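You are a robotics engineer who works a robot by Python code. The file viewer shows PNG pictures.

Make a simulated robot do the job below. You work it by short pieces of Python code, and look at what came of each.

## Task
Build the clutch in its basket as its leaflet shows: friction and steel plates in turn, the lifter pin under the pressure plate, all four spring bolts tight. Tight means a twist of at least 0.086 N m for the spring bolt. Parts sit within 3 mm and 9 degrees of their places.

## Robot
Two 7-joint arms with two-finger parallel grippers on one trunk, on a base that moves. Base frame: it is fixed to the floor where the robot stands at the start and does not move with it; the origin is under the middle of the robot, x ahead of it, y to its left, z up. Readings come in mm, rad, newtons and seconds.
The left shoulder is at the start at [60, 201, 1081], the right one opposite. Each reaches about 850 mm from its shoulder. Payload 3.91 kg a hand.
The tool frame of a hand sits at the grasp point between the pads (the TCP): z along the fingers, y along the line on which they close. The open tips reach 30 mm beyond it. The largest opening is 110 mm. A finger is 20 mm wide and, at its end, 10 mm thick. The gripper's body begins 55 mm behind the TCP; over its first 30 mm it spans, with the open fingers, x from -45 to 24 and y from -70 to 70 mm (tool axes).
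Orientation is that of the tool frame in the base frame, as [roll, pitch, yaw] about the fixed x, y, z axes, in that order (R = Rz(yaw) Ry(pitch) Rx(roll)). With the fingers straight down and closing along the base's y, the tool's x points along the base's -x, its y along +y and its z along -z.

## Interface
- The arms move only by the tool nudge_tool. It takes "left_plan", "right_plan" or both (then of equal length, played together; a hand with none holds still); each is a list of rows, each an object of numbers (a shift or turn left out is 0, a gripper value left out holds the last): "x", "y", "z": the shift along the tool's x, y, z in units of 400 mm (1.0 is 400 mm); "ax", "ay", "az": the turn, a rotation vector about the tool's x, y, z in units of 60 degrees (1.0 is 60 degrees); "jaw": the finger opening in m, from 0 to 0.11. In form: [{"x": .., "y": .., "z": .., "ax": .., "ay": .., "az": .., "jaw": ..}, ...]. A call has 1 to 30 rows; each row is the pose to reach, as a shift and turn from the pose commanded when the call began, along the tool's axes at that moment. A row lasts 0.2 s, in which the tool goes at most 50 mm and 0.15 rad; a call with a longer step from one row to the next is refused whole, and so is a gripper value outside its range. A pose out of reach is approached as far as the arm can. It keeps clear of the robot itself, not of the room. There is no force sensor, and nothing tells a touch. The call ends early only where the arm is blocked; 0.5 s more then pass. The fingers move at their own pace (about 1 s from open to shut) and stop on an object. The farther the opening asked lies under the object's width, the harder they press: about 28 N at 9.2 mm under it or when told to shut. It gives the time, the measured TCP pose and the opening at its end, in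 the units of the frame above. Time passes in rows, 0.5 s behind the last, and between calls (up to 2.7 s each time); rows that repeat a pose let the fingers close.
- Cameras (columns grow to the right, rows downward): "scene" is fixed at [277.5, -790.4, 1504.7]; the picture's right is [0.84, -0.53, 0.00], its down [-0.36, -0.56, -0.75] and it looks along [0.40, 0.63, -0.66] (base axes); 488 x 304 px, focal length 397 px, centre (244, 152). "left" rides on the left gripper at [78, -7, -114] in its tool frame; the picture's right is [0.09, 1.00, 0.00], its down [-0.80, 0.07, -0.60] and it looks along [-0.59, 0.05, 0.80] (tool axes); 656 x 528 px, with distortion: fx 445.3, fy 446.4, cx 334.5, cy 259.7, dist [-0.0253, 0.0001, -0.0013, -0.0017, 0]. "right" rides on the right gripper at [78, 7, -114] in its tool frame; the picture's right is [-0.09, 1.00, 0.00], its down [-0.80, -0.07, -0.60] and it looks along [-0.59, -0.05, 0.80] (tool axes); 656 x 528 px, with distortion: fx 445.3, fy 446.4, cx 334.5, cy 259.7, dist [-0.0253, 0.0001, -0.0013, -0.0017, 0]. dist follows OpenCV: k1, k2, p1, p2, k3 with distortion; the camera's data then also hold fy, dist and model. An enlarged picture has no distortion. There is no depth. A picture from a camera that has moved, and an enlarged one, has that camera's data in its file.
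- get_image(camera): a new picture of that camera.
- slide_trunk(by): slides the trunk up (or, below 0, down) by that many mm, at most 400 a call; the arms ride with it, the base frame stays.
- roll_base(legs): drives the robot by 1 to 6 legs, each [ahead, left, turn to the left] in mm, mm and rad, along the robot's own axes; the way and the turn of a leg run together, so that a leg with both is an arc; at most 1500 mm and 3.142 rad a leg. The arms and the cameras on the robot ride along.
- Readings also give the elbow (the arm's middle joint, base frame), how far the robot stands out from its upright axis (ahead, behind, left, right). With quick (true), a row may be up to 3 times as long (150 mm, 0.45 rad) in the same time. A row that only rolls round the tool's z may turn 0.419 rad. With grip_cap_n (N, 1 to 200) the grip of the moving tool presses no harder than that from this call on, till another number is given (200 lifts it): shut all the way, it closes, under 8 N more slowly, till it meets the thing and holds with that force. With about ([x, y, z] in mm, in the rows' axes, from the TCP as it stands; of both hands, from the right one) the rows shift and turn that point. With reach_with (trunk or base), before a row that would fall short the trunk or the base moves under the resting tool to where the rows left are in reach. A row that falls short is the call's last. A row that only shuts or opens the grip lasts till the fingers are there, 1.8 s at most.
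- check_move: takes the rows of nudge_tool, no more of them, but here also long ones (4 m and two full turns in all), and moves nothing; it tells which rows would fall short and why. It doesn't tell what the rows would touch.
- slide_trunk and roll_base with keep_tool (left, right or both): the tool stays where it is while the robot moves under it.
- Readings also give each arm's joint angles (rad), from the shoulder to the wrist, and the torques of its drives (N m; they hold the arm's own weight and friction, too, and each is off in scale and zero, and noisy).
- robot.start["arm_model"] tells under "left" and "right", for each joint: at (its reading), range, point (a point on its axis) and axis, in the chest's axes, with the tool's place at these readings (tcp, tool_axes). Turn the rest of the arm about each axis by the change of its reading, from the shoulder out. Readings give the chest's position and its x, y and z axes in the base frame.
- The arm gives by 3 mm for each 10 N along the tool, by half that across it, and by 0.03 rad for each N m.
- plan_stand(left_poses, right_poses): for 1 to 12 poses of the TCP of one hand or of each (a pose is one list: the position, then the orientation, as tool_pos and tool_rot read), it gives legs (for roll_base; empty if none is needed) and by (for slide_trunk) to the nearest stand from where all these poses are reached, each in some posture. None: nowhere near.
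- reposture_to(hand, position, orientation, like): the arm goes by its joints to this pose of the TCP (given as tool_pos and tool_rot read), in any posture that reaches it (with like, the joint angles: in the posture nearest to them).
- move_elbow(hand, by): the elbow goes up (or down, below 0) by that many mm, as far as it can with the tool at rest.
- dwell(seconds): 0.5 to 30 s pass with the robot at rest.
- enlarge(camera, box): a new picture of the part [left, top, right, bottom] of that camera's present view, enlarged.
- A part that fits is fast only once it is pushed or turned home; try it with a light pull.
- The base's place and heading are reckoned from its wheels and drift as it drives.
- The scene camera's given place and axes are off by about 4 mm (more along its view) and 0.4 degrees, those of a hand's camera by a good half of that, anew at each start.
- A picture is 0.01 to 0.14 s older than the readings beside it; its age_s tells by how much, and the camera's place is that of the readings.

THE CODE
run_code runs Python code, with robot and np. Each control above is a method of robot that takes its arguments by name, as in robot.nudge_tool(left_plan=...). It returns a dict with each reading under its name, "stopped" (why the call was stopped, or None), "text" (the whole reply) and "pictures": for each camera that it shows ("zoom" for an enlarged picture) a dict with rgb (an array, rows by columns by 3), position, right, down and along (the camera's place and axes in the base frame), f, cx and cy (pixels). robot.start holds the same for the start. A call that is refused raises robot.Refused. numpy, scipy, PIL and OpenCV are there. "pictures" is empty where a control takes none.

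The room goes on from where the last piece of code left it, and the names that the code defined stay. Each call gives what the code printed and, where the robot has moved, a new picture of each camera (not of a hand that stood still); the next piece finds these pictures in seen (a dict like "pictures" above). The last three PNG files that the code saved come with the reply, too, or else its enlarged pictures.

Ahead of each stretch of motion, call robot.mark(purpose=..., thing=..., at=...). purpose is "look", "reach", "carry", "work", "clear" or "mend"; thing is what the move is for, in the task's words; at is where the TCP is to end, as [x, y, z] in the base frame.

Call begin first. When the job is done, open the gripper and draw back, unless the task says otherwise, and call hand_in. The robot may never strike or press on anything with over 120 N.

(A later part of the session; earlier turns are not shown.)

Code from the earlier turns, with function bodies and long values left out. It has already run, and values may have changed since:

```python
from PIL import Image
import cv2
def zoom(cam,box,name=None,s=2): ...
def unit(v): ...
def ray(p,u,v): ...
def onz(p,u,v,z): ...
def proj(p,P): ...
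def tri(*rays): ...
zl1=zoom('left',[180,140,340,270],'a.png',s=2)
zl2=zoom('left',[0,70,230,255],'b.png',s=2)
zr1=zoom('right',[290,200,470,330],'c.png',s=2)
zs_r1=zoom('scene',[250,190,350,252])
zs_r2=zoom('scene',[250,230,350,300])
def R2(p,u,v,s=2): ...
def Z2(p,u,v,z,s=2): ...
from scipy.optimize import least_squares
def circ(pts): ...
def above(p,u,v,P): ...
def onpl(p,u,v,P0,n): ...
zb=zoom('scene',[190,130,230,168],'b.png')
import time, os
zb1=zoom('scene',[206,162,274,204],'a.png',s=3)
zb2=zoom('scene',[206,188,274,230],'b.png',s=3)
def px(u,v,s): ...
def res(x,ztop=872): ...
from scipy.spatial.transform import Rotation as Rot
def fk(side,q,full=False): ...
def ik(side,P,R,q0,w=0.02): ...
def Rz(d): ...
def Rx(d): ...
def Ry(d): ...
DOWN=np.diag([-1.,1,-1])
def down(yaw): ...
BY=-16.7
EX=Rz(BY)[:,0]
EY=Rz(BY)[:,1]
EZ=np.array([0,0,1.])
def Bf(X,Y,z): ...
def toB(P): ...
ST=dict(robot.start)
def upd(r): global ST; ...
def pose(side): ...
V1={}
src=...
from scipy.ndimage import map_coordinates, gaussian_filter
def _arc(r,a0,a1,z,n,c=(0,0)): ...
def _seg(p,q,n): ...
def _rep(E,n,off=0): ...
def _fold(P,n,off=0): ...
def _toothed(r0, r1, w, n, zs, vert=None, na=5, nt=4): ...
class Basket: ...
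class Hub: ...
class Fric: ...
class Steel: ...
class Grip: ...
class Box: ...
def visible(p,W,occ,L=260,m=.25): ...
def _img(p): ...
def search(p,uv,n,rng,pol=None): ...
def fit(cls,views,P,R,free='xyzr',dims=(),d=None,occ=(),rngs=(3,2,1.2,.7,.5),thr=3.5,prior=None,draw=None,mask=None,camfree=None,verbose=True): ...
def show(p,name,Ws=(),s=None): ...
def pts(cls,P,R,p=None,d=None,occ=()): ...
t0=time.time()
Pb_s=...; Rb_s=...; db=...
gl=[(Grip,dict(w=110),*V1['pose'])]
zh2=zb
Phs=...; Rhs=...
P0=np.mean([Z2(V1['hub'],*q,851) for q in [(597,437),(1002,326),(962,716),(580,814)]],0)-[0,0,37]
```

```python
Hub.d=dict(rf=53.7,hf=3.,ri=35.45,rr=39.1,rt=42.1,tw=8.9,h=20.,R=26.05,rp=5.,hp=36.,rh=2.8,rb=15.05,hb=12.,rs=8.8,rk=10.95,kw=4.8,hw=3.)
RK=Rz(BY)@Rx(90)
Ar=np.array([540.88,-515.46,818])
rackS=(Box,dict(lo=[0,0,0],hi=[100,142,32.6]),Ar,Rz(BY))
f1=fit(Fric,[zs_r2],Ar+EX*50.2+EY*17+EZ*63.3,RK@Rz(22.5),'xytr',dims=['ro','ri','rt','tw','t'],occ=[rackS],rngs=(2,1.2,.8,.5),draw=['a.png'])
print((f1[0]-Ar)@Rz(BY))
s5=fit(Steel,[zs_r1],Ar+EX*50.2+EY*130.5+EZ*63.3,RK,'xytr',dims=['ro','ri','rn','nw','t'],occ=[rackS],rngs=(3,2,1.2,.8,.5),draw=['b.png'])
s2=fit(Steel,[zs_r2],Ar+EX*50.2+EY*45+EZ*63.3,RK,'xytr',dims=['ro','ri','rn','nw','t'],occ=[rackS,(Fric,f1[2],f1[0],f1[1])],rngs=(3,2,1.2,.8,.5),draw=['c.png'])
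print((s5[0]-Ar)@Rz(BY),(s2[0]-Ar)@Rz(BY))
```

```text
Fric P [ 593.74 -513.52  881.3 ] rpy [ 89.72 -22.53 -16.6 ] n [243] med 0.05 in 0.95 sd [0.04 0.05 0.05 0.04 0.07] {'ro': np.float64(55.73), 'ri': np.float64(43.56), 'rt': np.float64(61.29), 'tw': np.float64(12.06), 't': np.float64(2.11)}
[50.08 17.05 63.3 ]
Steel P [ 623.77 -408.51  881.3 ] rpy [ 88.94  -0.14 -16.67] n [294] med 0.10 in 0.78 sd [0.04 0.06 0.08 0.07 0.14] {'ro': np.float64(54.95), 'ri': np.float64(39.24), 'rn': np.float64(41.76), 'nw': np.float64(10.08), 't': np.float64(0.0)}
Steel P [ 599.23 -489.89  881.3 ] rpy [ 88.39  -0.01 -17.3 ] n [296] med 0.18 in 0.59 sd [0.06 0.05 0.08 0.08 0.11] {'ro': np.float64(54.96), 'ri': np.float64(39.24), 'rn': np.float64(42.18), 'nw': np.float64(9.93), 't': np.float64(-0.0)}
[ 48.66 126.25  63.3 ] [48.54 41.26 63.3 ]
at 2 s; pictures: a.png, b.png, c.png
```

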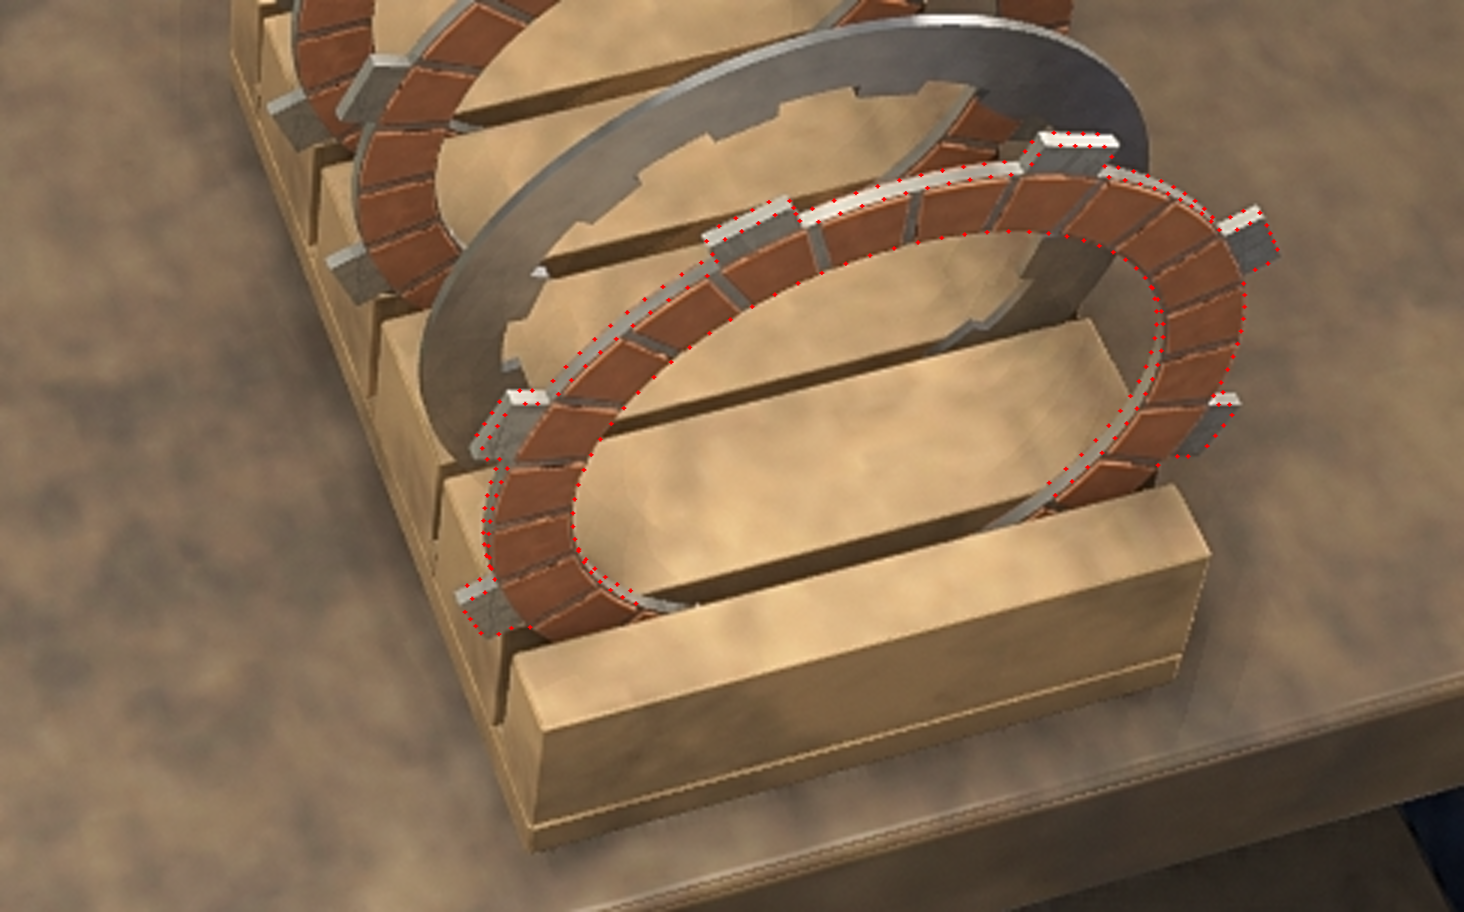

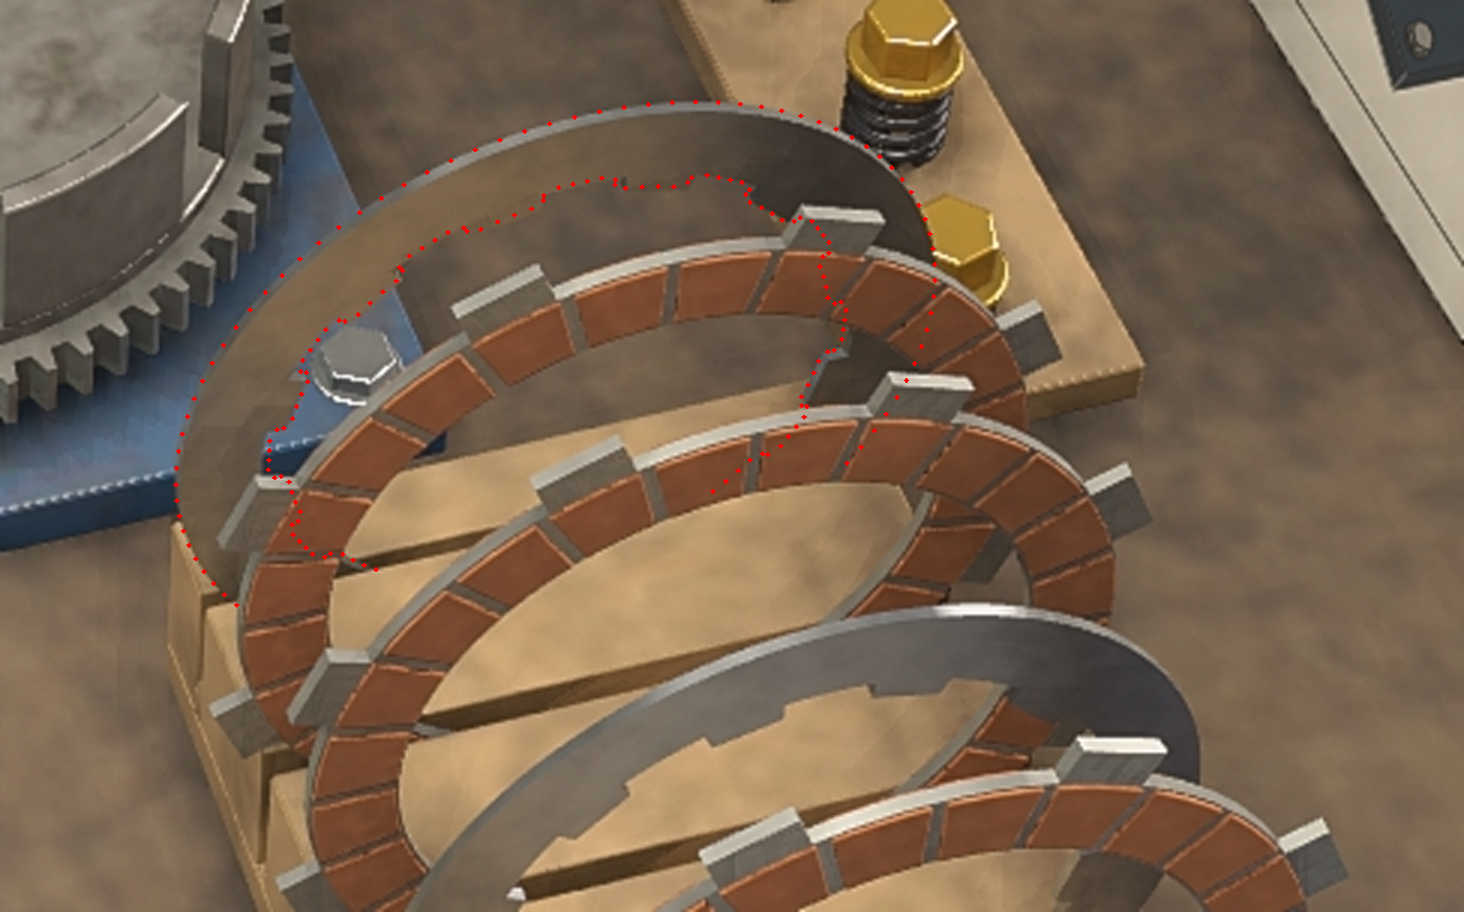

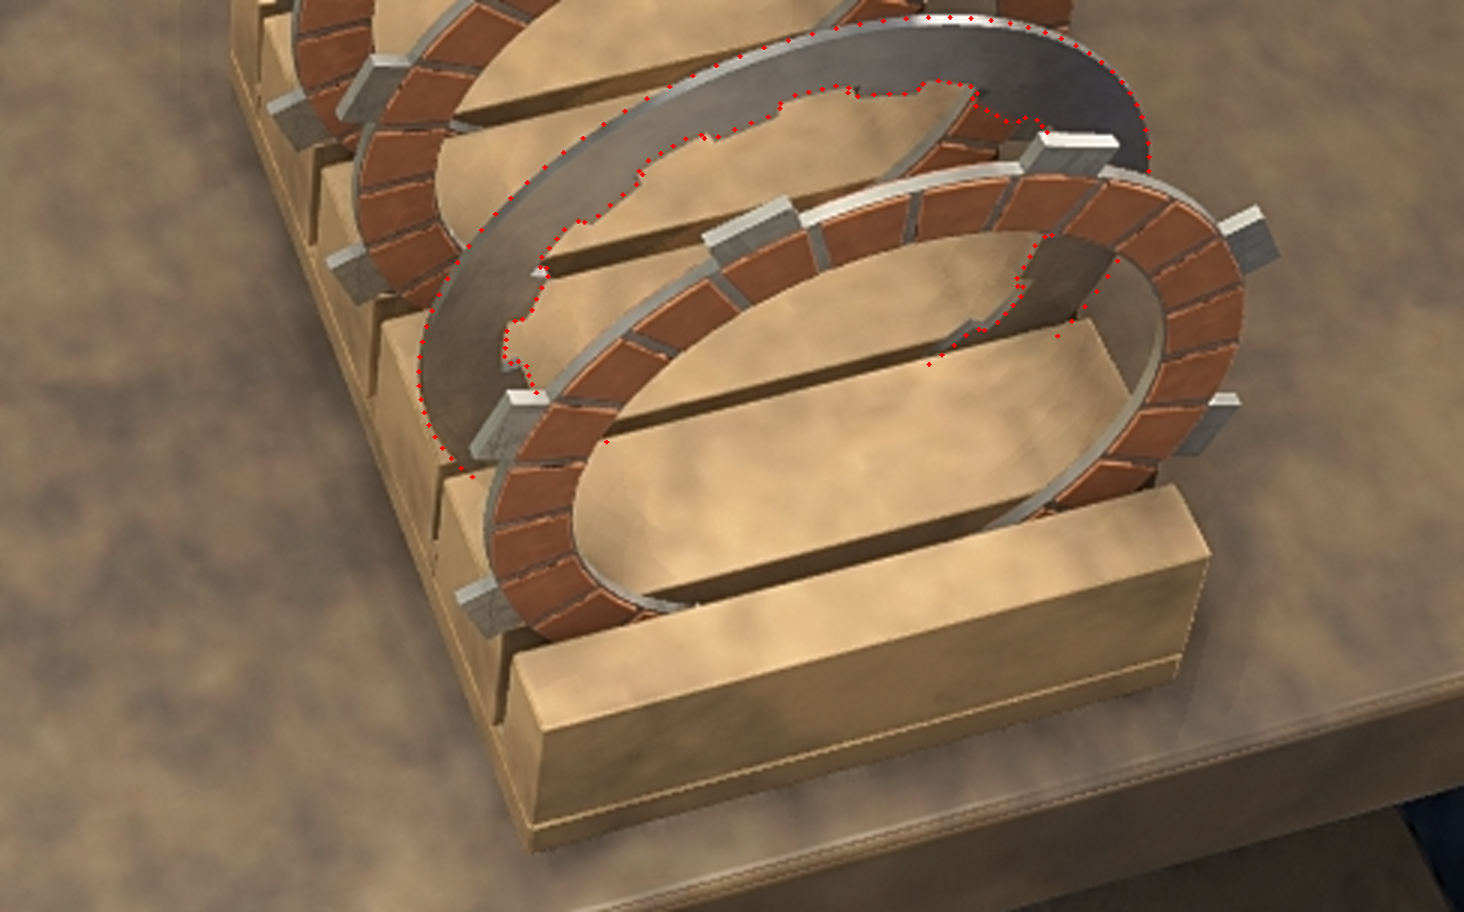

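```python
Fric.d=dict(ro=55.7,ri=43.7,rt=61.2,tw=12.,t=2.6)
Steel.d=dict(ro=54.5,ri=39.8,rn=42.7,nw=10.5,t=1.8)
f1=fit(Fric,[zs_r2],f1[0],f1[1],'xytr',dims=['ro','ri','rt','tw'],occ=[rackS],rngs=(.8,.5))
s2=fit(Steel,[zs_r2],Ar+EX*49+EY*42.5+EZ*63.3,RK,'xytr',dims=['ro','ri','rn','nw'],occ=[rackS,(Fric,f1[2],f1[0],f1[1])],rngs=(1.2,.8,.5),draw=['a.png'])
print((s2[0]-Ar)@Rz(BY))
off=np.array([586.75-592.0,-278.1+275.1,845-847])
rackL=(Box,dict(lo=[0,0,0],hi=[100,142,32.6]),Ar+off,Rz(BY))
pL=V1['rack']
for q in [(1206,204),(1226,812),(1119,197),(1101,196),(930,181),(912,180),(735,165),(530,146),(513,145),(337,127),(227,120)]:
    print(q,(Z2(pL,*q,848.6)-Ar-off)@Rz(BY))
show(pL,'b.png',[pts(Fric,f1[0]+off,f1[1],pL,occ=[rackL]),pts(Steel,s2[0]+off,s2[1],pL,occ=[rackL])])
```

```text
Fric P [ 593.84 -513.18  881.3 ] rpy [ 89.75 -22.51 -16.51] n [244] med 0.10 in 0.85 sd [0.05 0.05 0.07 0.06 0.07] {'ro': np.float64(55.57), 'ri': np.float64(43.64), 'rt': np.float64(61.26), 'tw': np.float64(12.06)}
Steel P [ 599.85 -488.4   881.3 ] rpy [ 89.71   0.07 -16.71] n [213] med 0.04 in 0.91 sd [0.04 0.04 0.06 0.05 0.09] {'ro': np.float64(54.8), 'ri': np.float64(39.97), 'rn': np.float64(43.01), 'nw': np.float64(11.95)}
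[48.71 42.86 63.3 ]
(1206, 204) [ -1.93 146.35  32.6 ]
(1226, 812) [ 97.52 146.23  32.6 ]
(1119, 197) [ -1.82 133.73  32.6 ]
(1101, 196) [ -1.73 131.12  32.6 ]
(930, 181) [ -1.7  106.46  32.6 ]
(912, 180) [ -1.62 103.87  32.6 ]
(735, 165) [-1.51 78.53 32.6 ]
(530, 146) [-1.62 49.45 32.6 ]
(513, 145) [-1.54 47.03 32.6 ]
(337, 127) [-1.87 22.33 32.6 ]
(227, 120) [-1.48  6.85 32.6 ]
at 2 s; pictures: a.png, b.png
```

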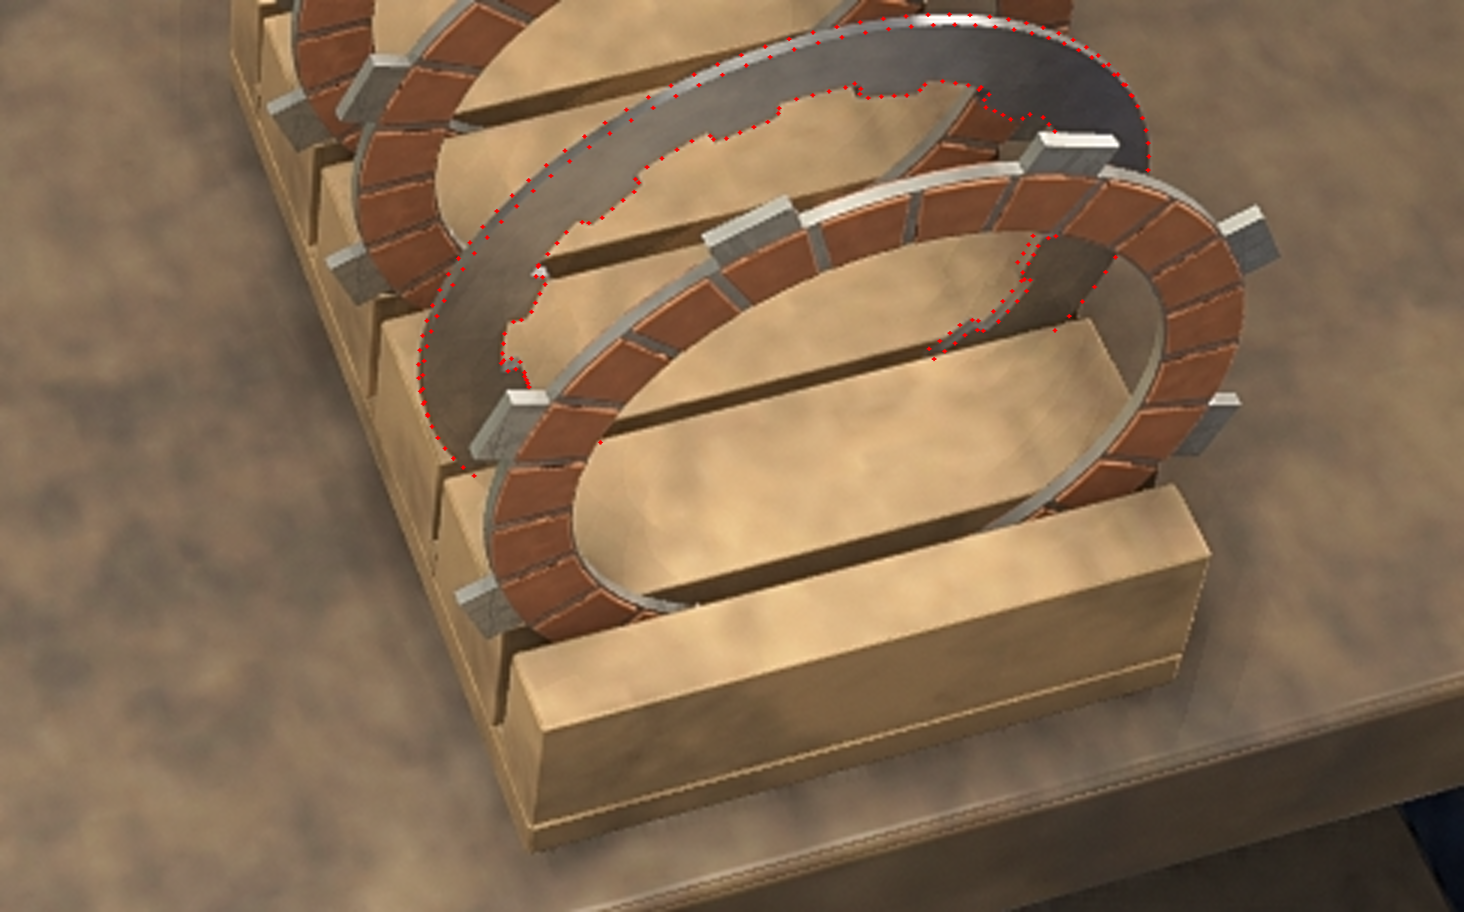

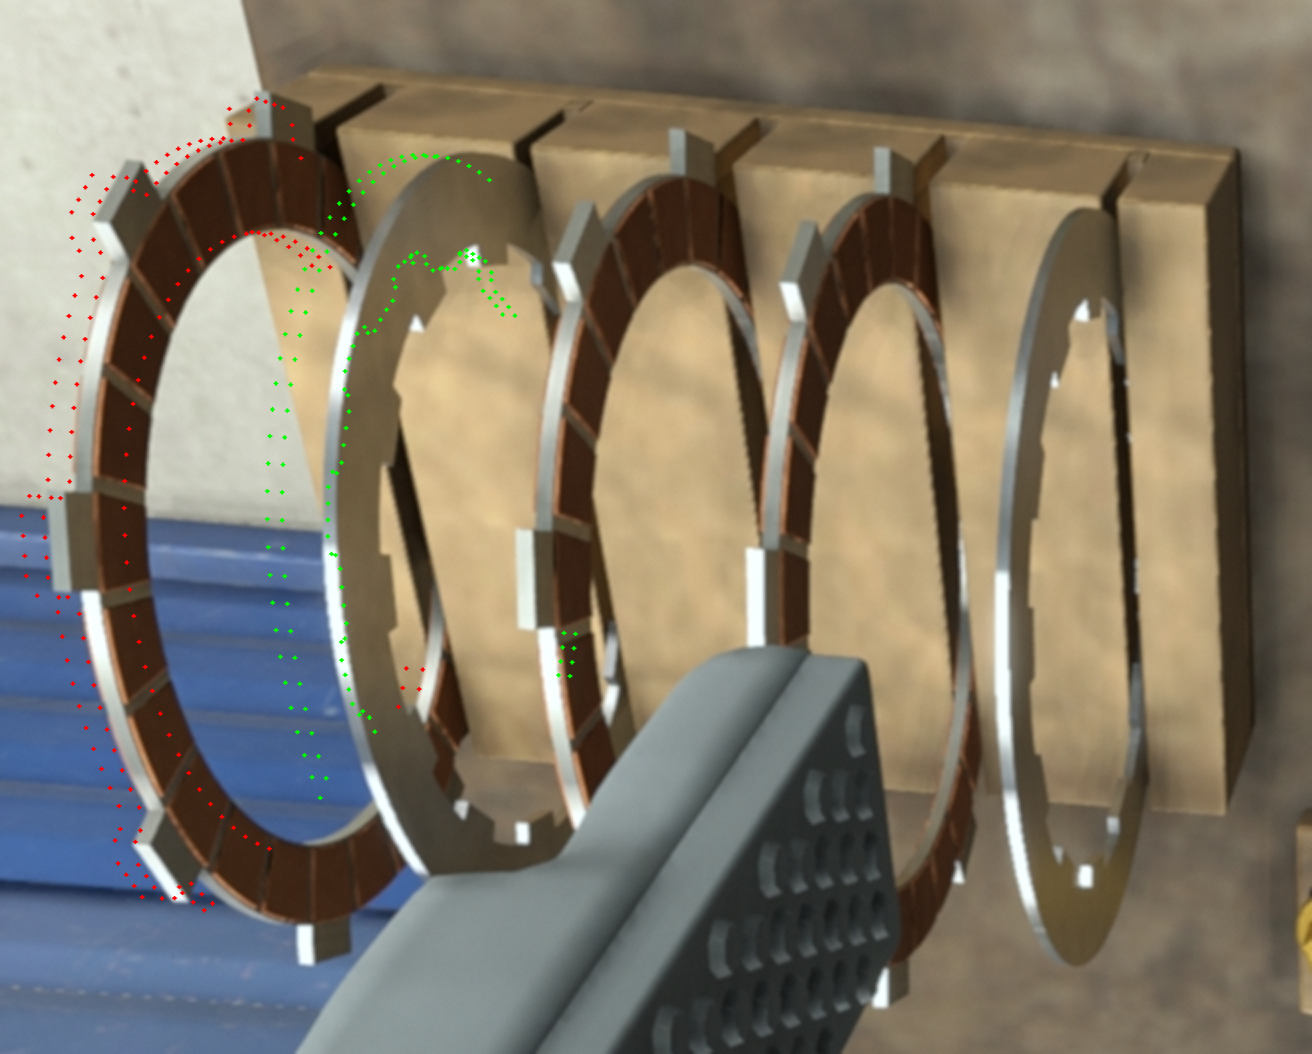

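```python
Steel.d=dict(ro=54.8,ri=40.,rn=43.,nw=11.9,t=1.8)
def fingerpts(w,P,R):
    E=[]
    for s in(-1,1):
        y=s*w/2;y2=s*(w/2+10)
        for a,b in [((-10,y,30),(10,y,30)),((10,y,30),(10,y,-30)),((-10,y,30),(-10,y,-30)),((10,y,30),(10,y2,30)),((10,y2,30),(10,y2,10))]:
            E.append(_seg(a,b,int(np.linalg.norm(np.subtract(a,b))/2))[:,:3]); E.append(np.array([a,b],float))
    return np.vstack(E)@R.T+P
FZ={}
for side in('left','right'):
    FZ[side]=[zoom(side,[60,150,260,310]),zoom(side,[440,150,640,310])]
    ims=[]
    for i,p in enumerate(FZ[side]):
        show(p,'t.png',[fingerpts(110,*pose(side))],s=2); ims.append(np.array(Image.open('t.png'))[:800,200*(1-i):200*(1-i)+900])
    Image.fromarray(np.hstack(ims)).save(side+'.png')
os.remove('t.png')
```

```text
at 2 s; pictures: left.png, right.png
```

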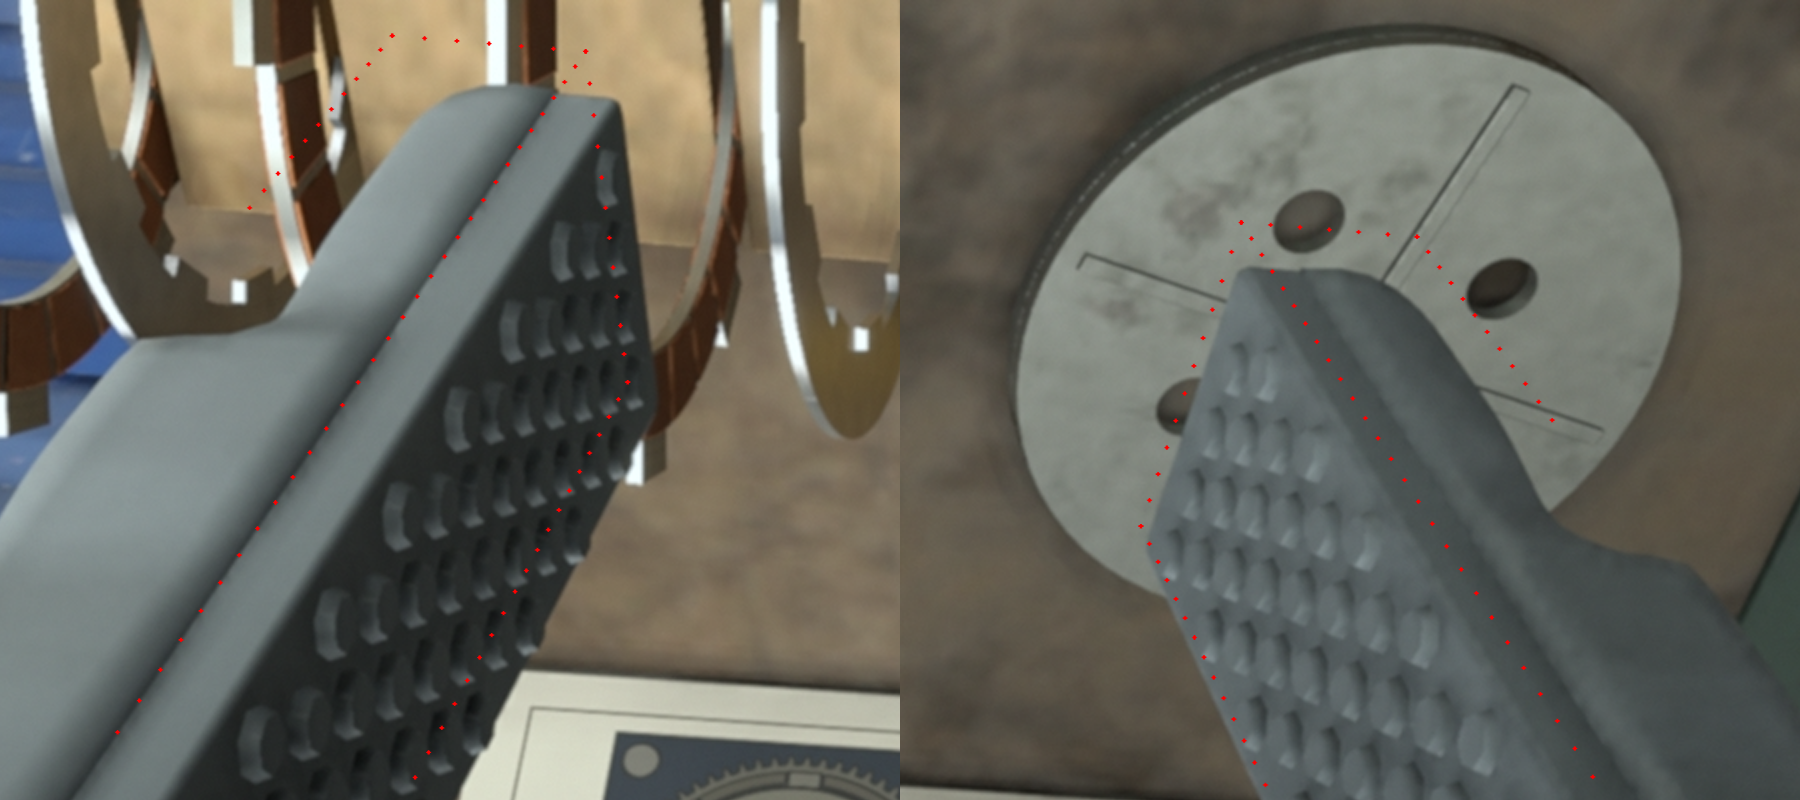

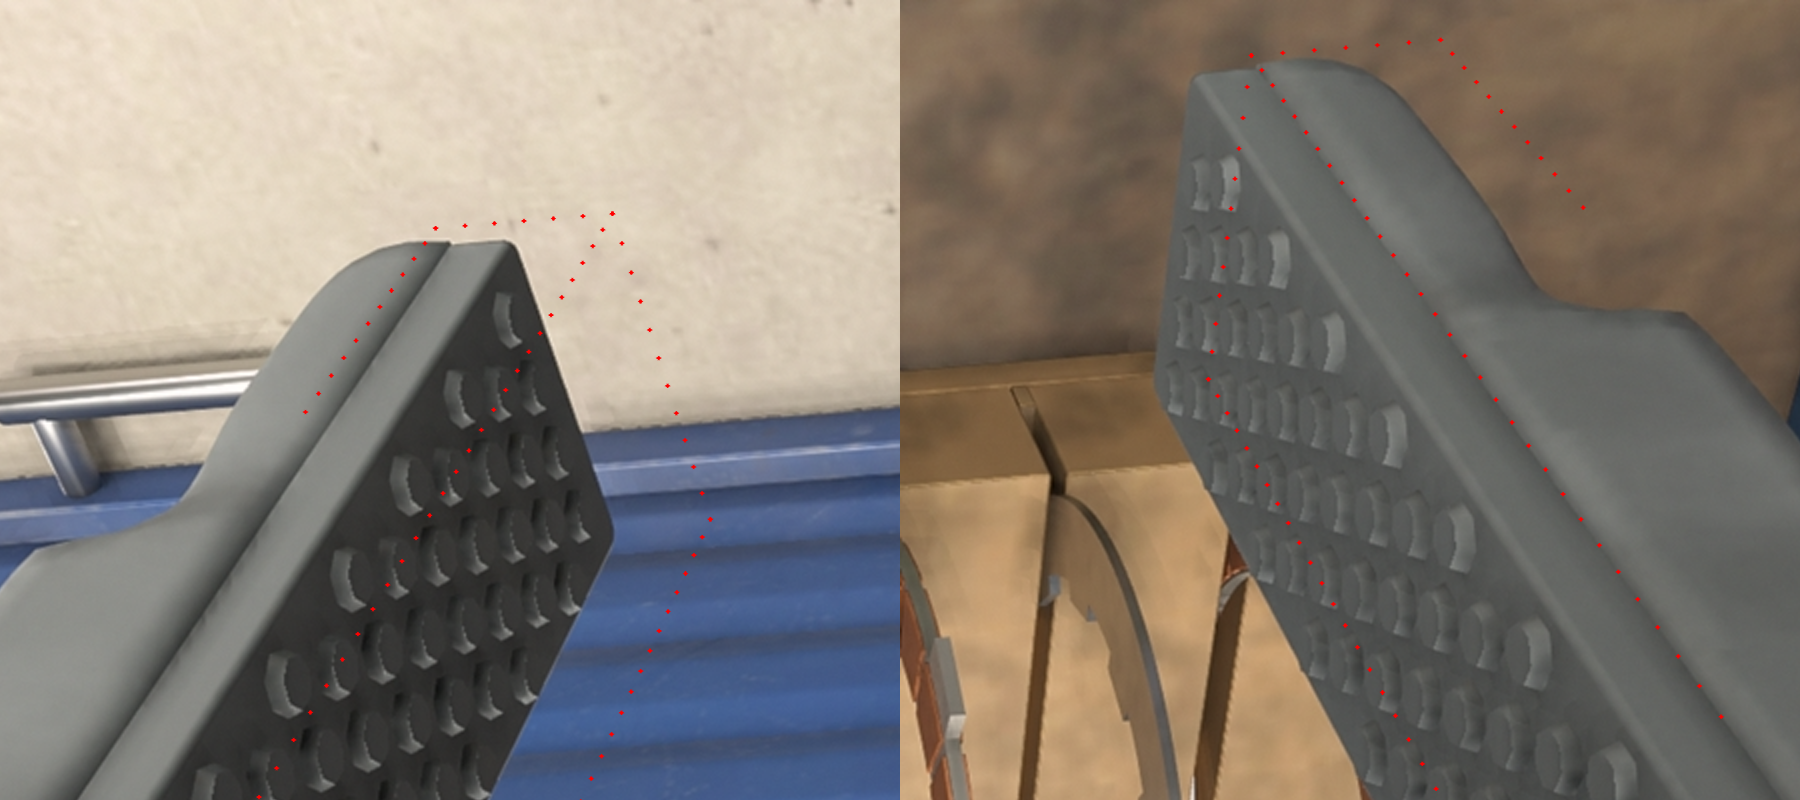

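```python
src2=r'''
class Pads:
    d=dict(w=110.,hw=10.,e=0.,zt=30.)
    @staticmethod
    def edges(d):
        E=[]
        for s in(-1,1):
            y=s*(d['w']/2+d['e']);h=d['hw'];z=d['zt']
            E+=[_seg((-h+1,y,z),(h-1,y,z),14),_seg((-h,y,z-1),(-h,y,8),14),_seg((h,y,z-1),(h,y,-15),20),_seg((h,y+s*.5,z),(h,y+s*3,z),4)]
        return np.vstack(E)
    @staticmethod
    def inside(d,P,m): return np.zeros(P.shape[:-1],bool)
'''
exec(src2)
def intool(p,P,R):
    q={k:v for k,v in p.items() if k!='occ'}
    q['position']=R.T@(np.array(p['position'])-P)
    for k in('right','down','along'): q[k]=R.T@np.array(p[k])
    return q
np.set_printoptions(precision=3)
for side in('left','right'):
    vs=[intool(p,*pose(side)) for p in FZ[side]]
    print(vs[0]['position'],vs[0]['right'],vs[0]['down'],vs[0]['along'])
    ini={'left':[-2.2,0.5,1],'right':[-1,-4.5,0]}[side]
    o=fit(Pads,vs,ini,np.eye(3),'xyz',rngs=(2.5,1.5,.8,.4),thr=2)
    o=fit(Pads,vs,o[0],o[1],'xyz',dims=['hw'],rngs=(.5,.3),thr=2)
    o=fit(Pads,vs,o[0],o[1],'xyzrt',dims=['hw','e'],rngs=(.5,.3),thr=2)
    ims=[]
    for i,p in enumerate(vs):
        show(p,'t.png',[pts(Pads,o[0],o[1],d=o[2])],s=2); ims.append(np.array(Image.open('t.png'))[:800,200*(1-i):200*(1-i)+900])
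    Image.fromarray(np.hstack(ims)).save(side+'.png')
os.remove('t.png')
```

```text
[  76.488   -7.561 -113.367] [ 0.088  0.996 -0.001] [-0.801  0.07  -0.594] [-0.592  0.053  0.804]
Pads P [-2.773  1.206  1.092] rpy [0. 0. 0.] n [52, 52] med 0.05 in 0.88 sd [0.049 0.028 0.118] {}
Pads P [-2.636  1.159  1.114] rpy [0. 0. 0.] n [52, 52] med 0.05 in 0.96 sd [0.053 0.028 0.101] {'hw': np.float64(9.76)}
Pads P [-2.527  1.29   1.061] rpy [ 0.152 -0.294  0.196] n [52, 51] med 0.04 in 1.00 sd [3.411 0.39  6.221 0.097 0.187 0.102] {'hw': np.float64(9.71), 'e': np.float64(-0.0)}
[  77.125    5.536 -114.76 ] [-0.089  0.996  0.001] [-0.801 -0.071 -0.594] [-0.592 -0.053  0.804]
Pads P [ 0.714 -4.188 -3.601] rpy [0. 0. 0.] n [44, 44] med 0.07 in 0.89 sd [0.05  0.039 0.117] {}
Pads P [ 1.161 -4.144 -3.653] rpy [0. 0. 0.] n [52, 52] med 0.06 in 0.97 sd [0.04  0.028 0.12 ] {'hw': np.float64(9.54)}
Pads P [ 1.166 -4.02  -3.588] rpy [0.286 0.199 0.023] n [52, 52] med 0.01 in 1.00 sd [3.348 0.433 6.229 0.077 0.123 0.067] {'hw': np.float64(9.54), 'e': np.float64(-0.05)}
at 2 s; pictures: left.png, right.png
```

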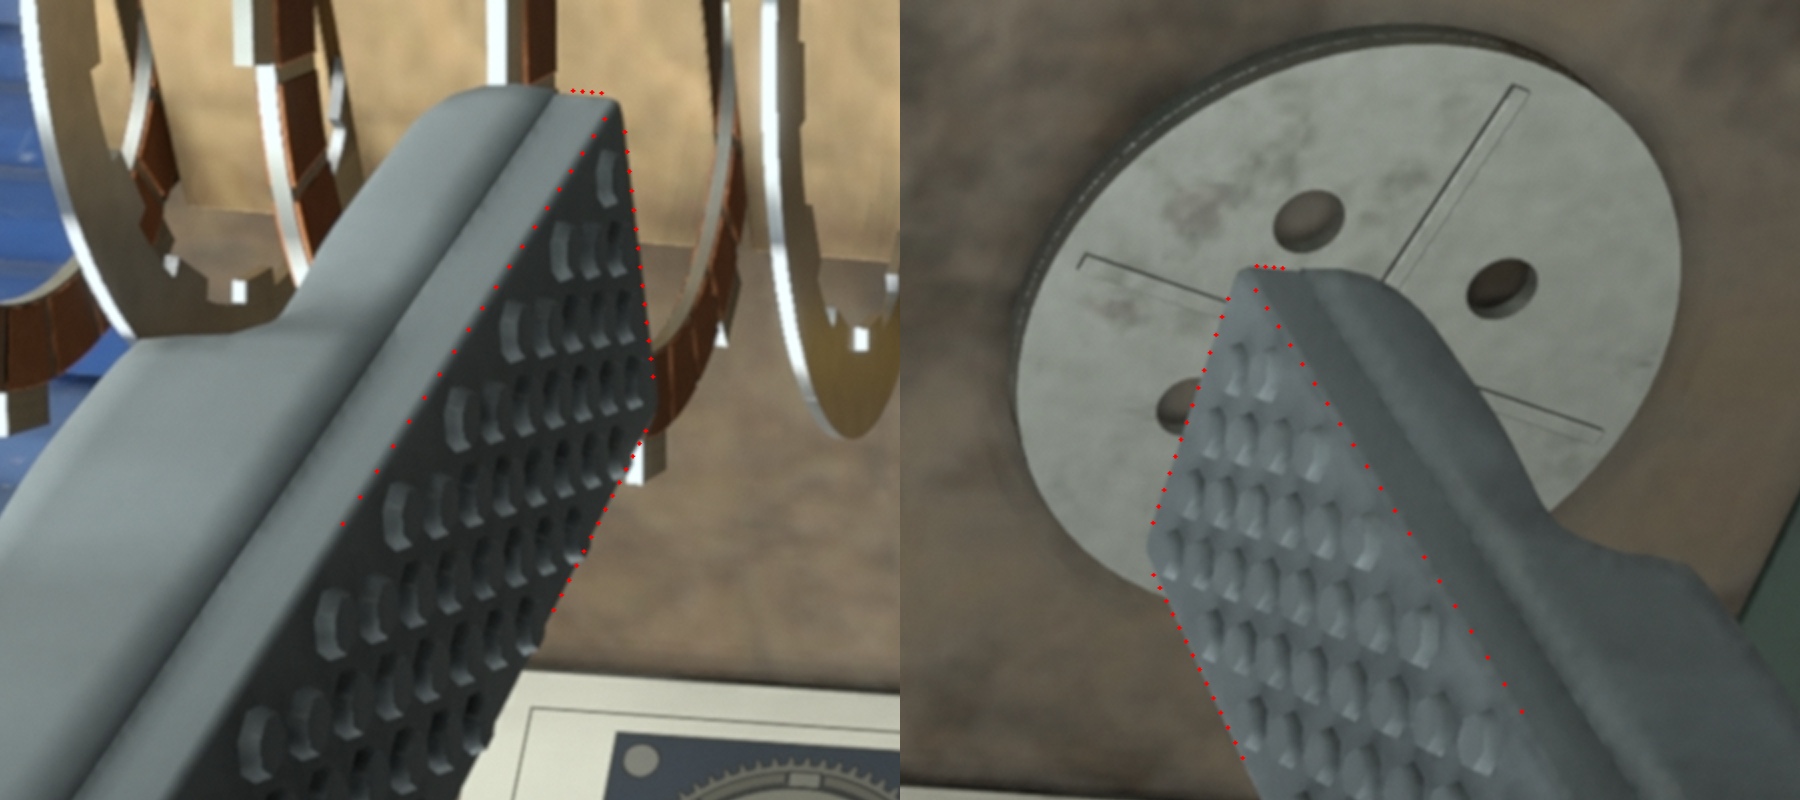

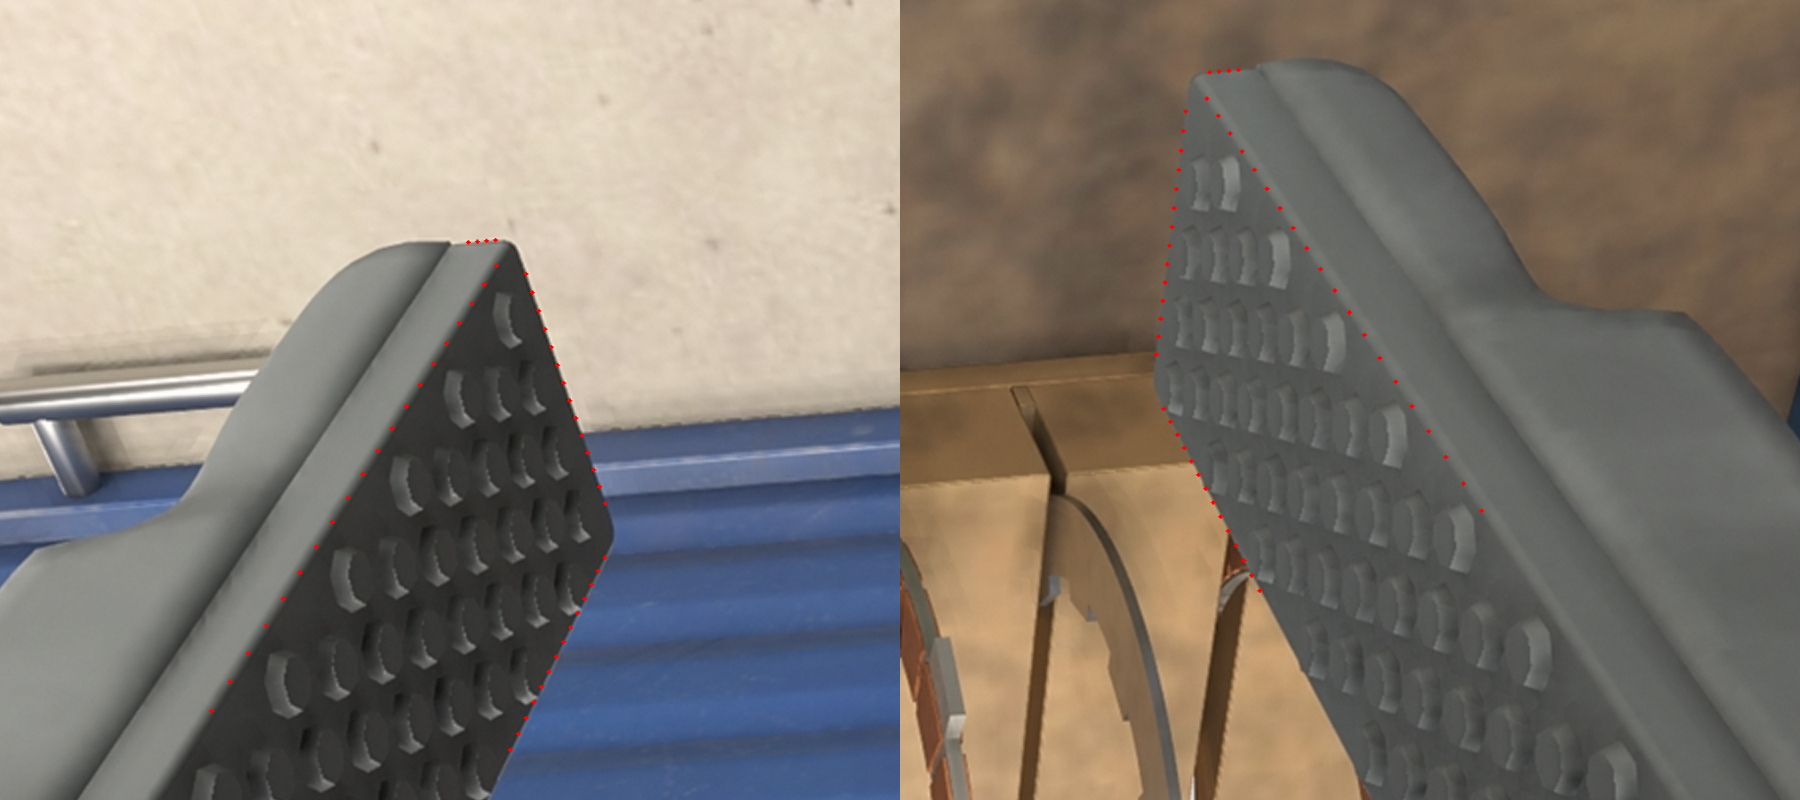

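```python
def camR(p): return np.array([p['right'],p['down'],p['along']]).T
for nm,a,b in [('start',robot.start['pictures']['left'],robot.start['pictures']['right']),('now',V1['full'],V1['fullR'])]:
    print(nm,camR(a).T@(b['position']-a['position']),Rot.from_matrix(camR(a).T@camR(b)).as_rotvec(degrees=True),a['position'],b['position'])
    print(np.array(a['along'])*100,np.array(a['right'])*100)
for nm,S_ in [('start',robot.start),('now',ST)]:
    Ra=Rot.from_euler('xyz',S_['left_tool_rot']).as_matrix()
    print(nm,Ra.T@(np.array(S_['right_tool_pos'])-S_['left_tool_pos']))
r=robot.get_image(camera='left'); print(r['text'], r['pictures']['left']['position'], r.keys())
```

```text
start [-263.485 -134.929  -55.769] [-0.095 -5.969  8.093] [ 367.9  -21.5 1245.8] [ 249.7 -296.3 1210.5]
[ 59.09   5.22 -80.51] [-8.71 99.62  0.07]
now [-265.197 -133.209  -57.291] [ 0.053 -6.123  8.052] [ 487.  -279.5 1245.3] [ 295.  -510.5 1211.6]
[ 58.09 -11.73 -80.55] [20.24 97.93  0.35]
start [ 117.346 -289.989   36.879]
now [ 116.898 -289.744   34.683]
taken [ 487.  -279.5 1245.3] dict_keys(['stopped', 'text', 'taken', 'pictures'])
at 2 s; pictures: none, as the robot has not moved
```

```python
def orth(R): U,_,Vt=np.linalg.svd(R); return U@Vt
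CAM={}
for side in('left','right'):
    sg=1 if side=='left' else -1
    vs=[intool(p,*pose(side)) for p in FZ[side]]
    ini={'left':[-2.6,1.2,1.1],'right':[1.1,-4.1,-3.6]}[side]
    o=fit(Pads,vs,ini,np.eye(3),'xyzrt',d=dict(w=110.,hw=9.6,e=0.,zt=30.),rngs=(.5,.3),thr=2,prior=lambda P,R:Rot.from_matrix(R).as_rotvec(degrees=True)*0.4)
    CAM[side]=(o[1].T@(vs[0]['position']-o[0]),orth(o[1].T@camR(vs[0])))
    print(side,CAM[side][0],'\n',CAM[side][1].T)
def place(p,side,P,R,w=None):
    q={k:v for k,v in p.items() if k!='occ'}
    q['position']=P+R@CAM[side][0];M=R@CAM[side][1]
    q['right'],q['down'],q['along']=M.T
    if w is not None: q['occ']=[(Grip,dict(w=w),P,R)]
    return q
Pl,Rl=V1['pose']
W1={k:place(V1[k],'left',Pl,Rl,110) for k in('rack','bk','hub','pp','bolts','bolts1','bolts2')}
b=fit(Basket,[W1['bk']],[584,-278,844],Rz(-16.7),'xyzr',rngs=(3,2,1,.5))
b2=fit(Basket,[W1['bk']],b[0],b[1],'xyzrt',rngs=(1,.5))
h=fit(Hub,[W1['hub']],[614,-89,815],Rz(3.2),'xyzr',rngs=(3,2,1,.5))
h2=fit(Hub,[W1['hub']],h[0],h[1],'xyzrt',rngs=(1,.5))
for nm,p,side,S_ in [('zl1',zl1,'left',robot.start)]:
    q=place(p,side,np.array(S_[side+'_tool_pos']),Rot.from_euler('xyz',S_[side+'_tool_rot']).as_matrix())
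    fit(Hub,[q],[619,-89,815],Rz(3.2),'xyzrt',rngs=(3,2,1,.5,.5))
Pr,Rr=V1['poseR']
q=place(V1['bkR'],'right',Pr,Rr,110)
fit(Basket,[q],b[0],b[1],'xyzr',rngs=(4,3,2,1,.5),draw=['a.png'])
```

```text
Pads P [-2.489  1.236  1.137] rpy [ 0.108 -0.469  0.141] n [52, 51] med 0.05 in 0.99 sd [0.07  0.082 0.098 0.091 0.163 0.074] {}
left [  78.015   -9.209 -115.13 ] 
 [[ 0.09   0.996 -0.003]
 [-0.806  0.071 -0.588]
 [-0.585  0.056  0.809]]
Pads P [ 1.051 -4.03  -3.473] rpy [0.281 0.246 0.026] n [52, 52] med 0.02 in 1.00 sd [0.04  0.07  0.095 0.078 0.119 0.07 ] {}
right [  76.555    8.986 -111.005] 
 [[-0.088  0.996 -0.004]
 [-0.799 -0.073 -0.597]
 [-0.595 -0.049  0.802]]
Basket P [ 581.979 -277.371  845.899] rpy [  0.      0.    -16.687] n [431] med 0.12 in 0.76 sd [0.037 0.021 0.133 0.028] {}
Basket P [ 581.871 -277.356  846.07 ] rpy [  0.394   0.776 -16.541] n [430] med 0.09 in 0.83 sd [0.043 0.021 0.14  0.074 0.074 0.027] {}
Hub P [614.75  -83.636 806.524] rpy [0.    0.    3.821] n [218] med 0.18 in 0.63 sd [0.157 0.171 0.43  0.081] {}
Hub P [610.723 -87.377 817.296] rpy [0.55  0.516 3.415] n [385] med 0.04 in 0.96 sd [0.066 0.08  0.175 0.052 0.051 0.033] {}
Hub P [618.881 -90.323 809.913] rpy [-0.662  4.598  5.039] n [185] med 0.20 in 0.65 sd [0.318 0.093 0.488 0.094 0.104 0.11 ] {}
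Basket P [ 589.414 -275.284  842.873] rpy [  0.      0.    -16.798] n [96] med 0.07 in 0.82 sd [0.376 0.237 0.494 0.065] {}
at 2 s; pictures: a.png
```

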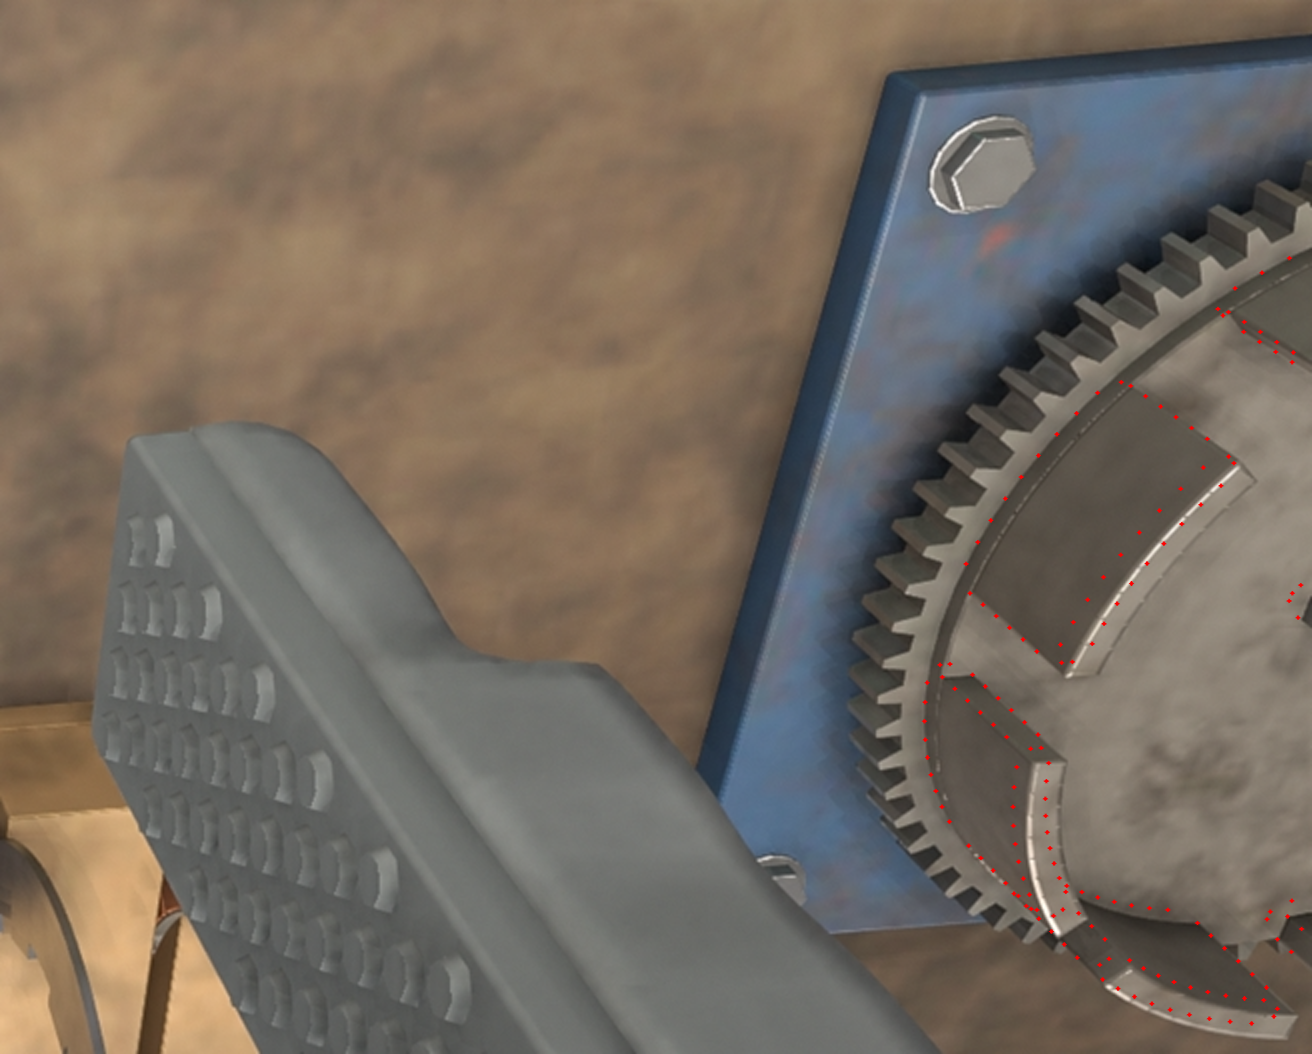

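```python
src3=r'''
def coarse(cls,p,P,R,d=None,occ=(),rng=8,step=.35,scales=(0,),mask=None):
    d=d or cls.d;E=cls.edges(d);P=np.array(P,float);g=_img(p)
    if '_gx' not in p:
        gs=np.stack([gaussian_filter(c,1.) for c in g]);p['_gx']=np.gradient(gs,axis=2);p['_gy']=np.gradient(gs,axis=1)
    H,Wd=p['rgb'].shape[:2];best=(-1,None);vd=unit(P-p['position']);W0=E[:,:3]@R.T+P
    ok=visible(p,W0,[(cls,d,P,R)]+list(occ)+list(p.get('occ',[])))
    if mask is not None: ok&=mask(E,W0)
    E=E[ok]
    for sc in scales:
        Q=P+vd*sc;W=E[:,:3]@R.T+Q;uv=proj(p,W);t=proj(p,W+E[:,3:]@R.T*.1)-uv;n=np.stack([-t[:,1],t[:,0]],1);n/=np.linalg.norm(n,axis=1)[:,None]+1e-9
        dep=(Q-p['position'])@p['along'];ppm=p['f']/dep;k=(uv[:,0]>0)&(uv[:,0]<Wd)&(uv[:,1]>0)&(uv[:,1]<H);uv=uv[k];n=n[k]
        ss=np.arange(-rng,rng+.01,step)
        for a in ss:
            U=np.rint(uv[None,:,0]+a*ppm+0*ss[:,None]).astype(int);V=np.rint(uv[None,:,1]+ss[:,None]*ppm).astype(int)
            m=(U>=0)&(U<Wd)&(V>=0)&(V<H);U=U.clip(0,Wd-1);V=V.clip(0,H-1)
            s=(np.minimum(np.abs(p['_gx'][:,V,U]*n[:,0]+p['_gy'][:,V,U]*n[:,1]).mean(0),8)*m).sum(1)
            i=s.argmax()
            if s[i]>best[0]: best=(s[i],Q+a*np.array(p['right'])+ss[i]*np.array(p['down']))
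    return best[1]
def cfit(cls,p,P,R,free='xyzr',rng=8,scales=(-4,0,4),rngs=(1.2,.8,.5,.4),**k):
    P=coarse(cls,p,P,R,d=k.get('d'),occ=k.get('occ',()),rng=rng,scales=scales,mask=k.get('mask'))
    return fit(cls,[p],P,R,free,rngs=rngs,**k)
'''
exec(src3); open('fitlib.py','a').write(src2+src3)
print('given poses')
S0=robot.start
o=cfit(Hub,zl1,[617,-90,816],Rz(3.2),'xyzrt')
o=cfit(Basket,zl2,[587,-278,846],Rz(-16.7),'xyzrt',occ=[(Grip,dict(w=110),np.array(S0['left_tool_pos'])+[2,1,0],DOWN)])
o=cfit(Hub,V1['hub'],[617,-88,816],Rz(3.2),'xyzrt')
o=cfit(Basket,V1['bk'],[587,-278,846],Rz(-16.7),'xyzrt')
o=cfit(Basket,zr1,[587,-278,846],Rz(-16.7),'xyzrt',occ=[(Grip,dict(w=110),np.array(S0['right_tool_pos']),DOWN)],draw=['b.png'])
o=cfit(Basket,V1['bkR'],[587,-278,846],Rz(-16.7),'xyzrt',draw=['a.png'])
o=fit(Hub,[zh2],Phs,Rhs,'xyzrt',rngs=(.8,.5))
o=fit(Basket,[zb1,zb2],Pb_s,Rb_s,'xyzrt',rngs=(.8,.5))
```

```text
given poses
Hub P [617.771 -90.943 814.738] rpy [-0.007  0.214  3.207] n [476] med 0.05 in 0.99 sd [0.093 0.032 0.143 0.044 0.046 0.035] {}
Basket P [ 590.177 -284.123  844.133] rpy [ -0.116   0.292 -16.783] n [269] med 0.09 in 0.88 sd [0.208 0.236 0.354 0.071 0.061 0.025] {}
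Hub P [616.199 -88.387 815.824] rpy [0.234 0.115 3.228] n [469] med 0.05 in 0.99 sd [0.051 0.068 0.136 0.05  0.05  0.028] {}
Basket P [ 586.73  -278.102  845.034] rpy [  0.276   0.339 -16.69 ] n [431] med 0.08 in 0.84 sd [0.044 0.021 0.141 0.073 0.075 0.026] {}
Basket P [ 589.948 -283.849  847.704] rpy [ -0.649   1.036 -16.887] n [85] med 0.06 in 0.95 sd [0.423 0.193 0.711 0.246 0.2   0.143] {}
Basket P [ 583.147 -281.651  850.783] rpy [ -0.523   0.385 -16.661] n [140] med 0.08 in 0.84 sd [0.433 0.258 0.457 0.113 0.089 0.061] {}
Hub P [618.42  -92.864 820.373] rpy [-0.172  0.017  3.281] n [432] med 0.04 in 1.00 sd [0.145 0.293 0.276 0.04  0.04  0.038] {}
Basket P [ 591.847 -275.426  847.366] rpy [ -0.148  -0.033 -16.77 ] n [387, 237] med 0.08 in 0.94 sd [0.126 0.205 0.25  0.042 0.039 0.024] {}
at 2 s; pictures: b.png, a.png
```

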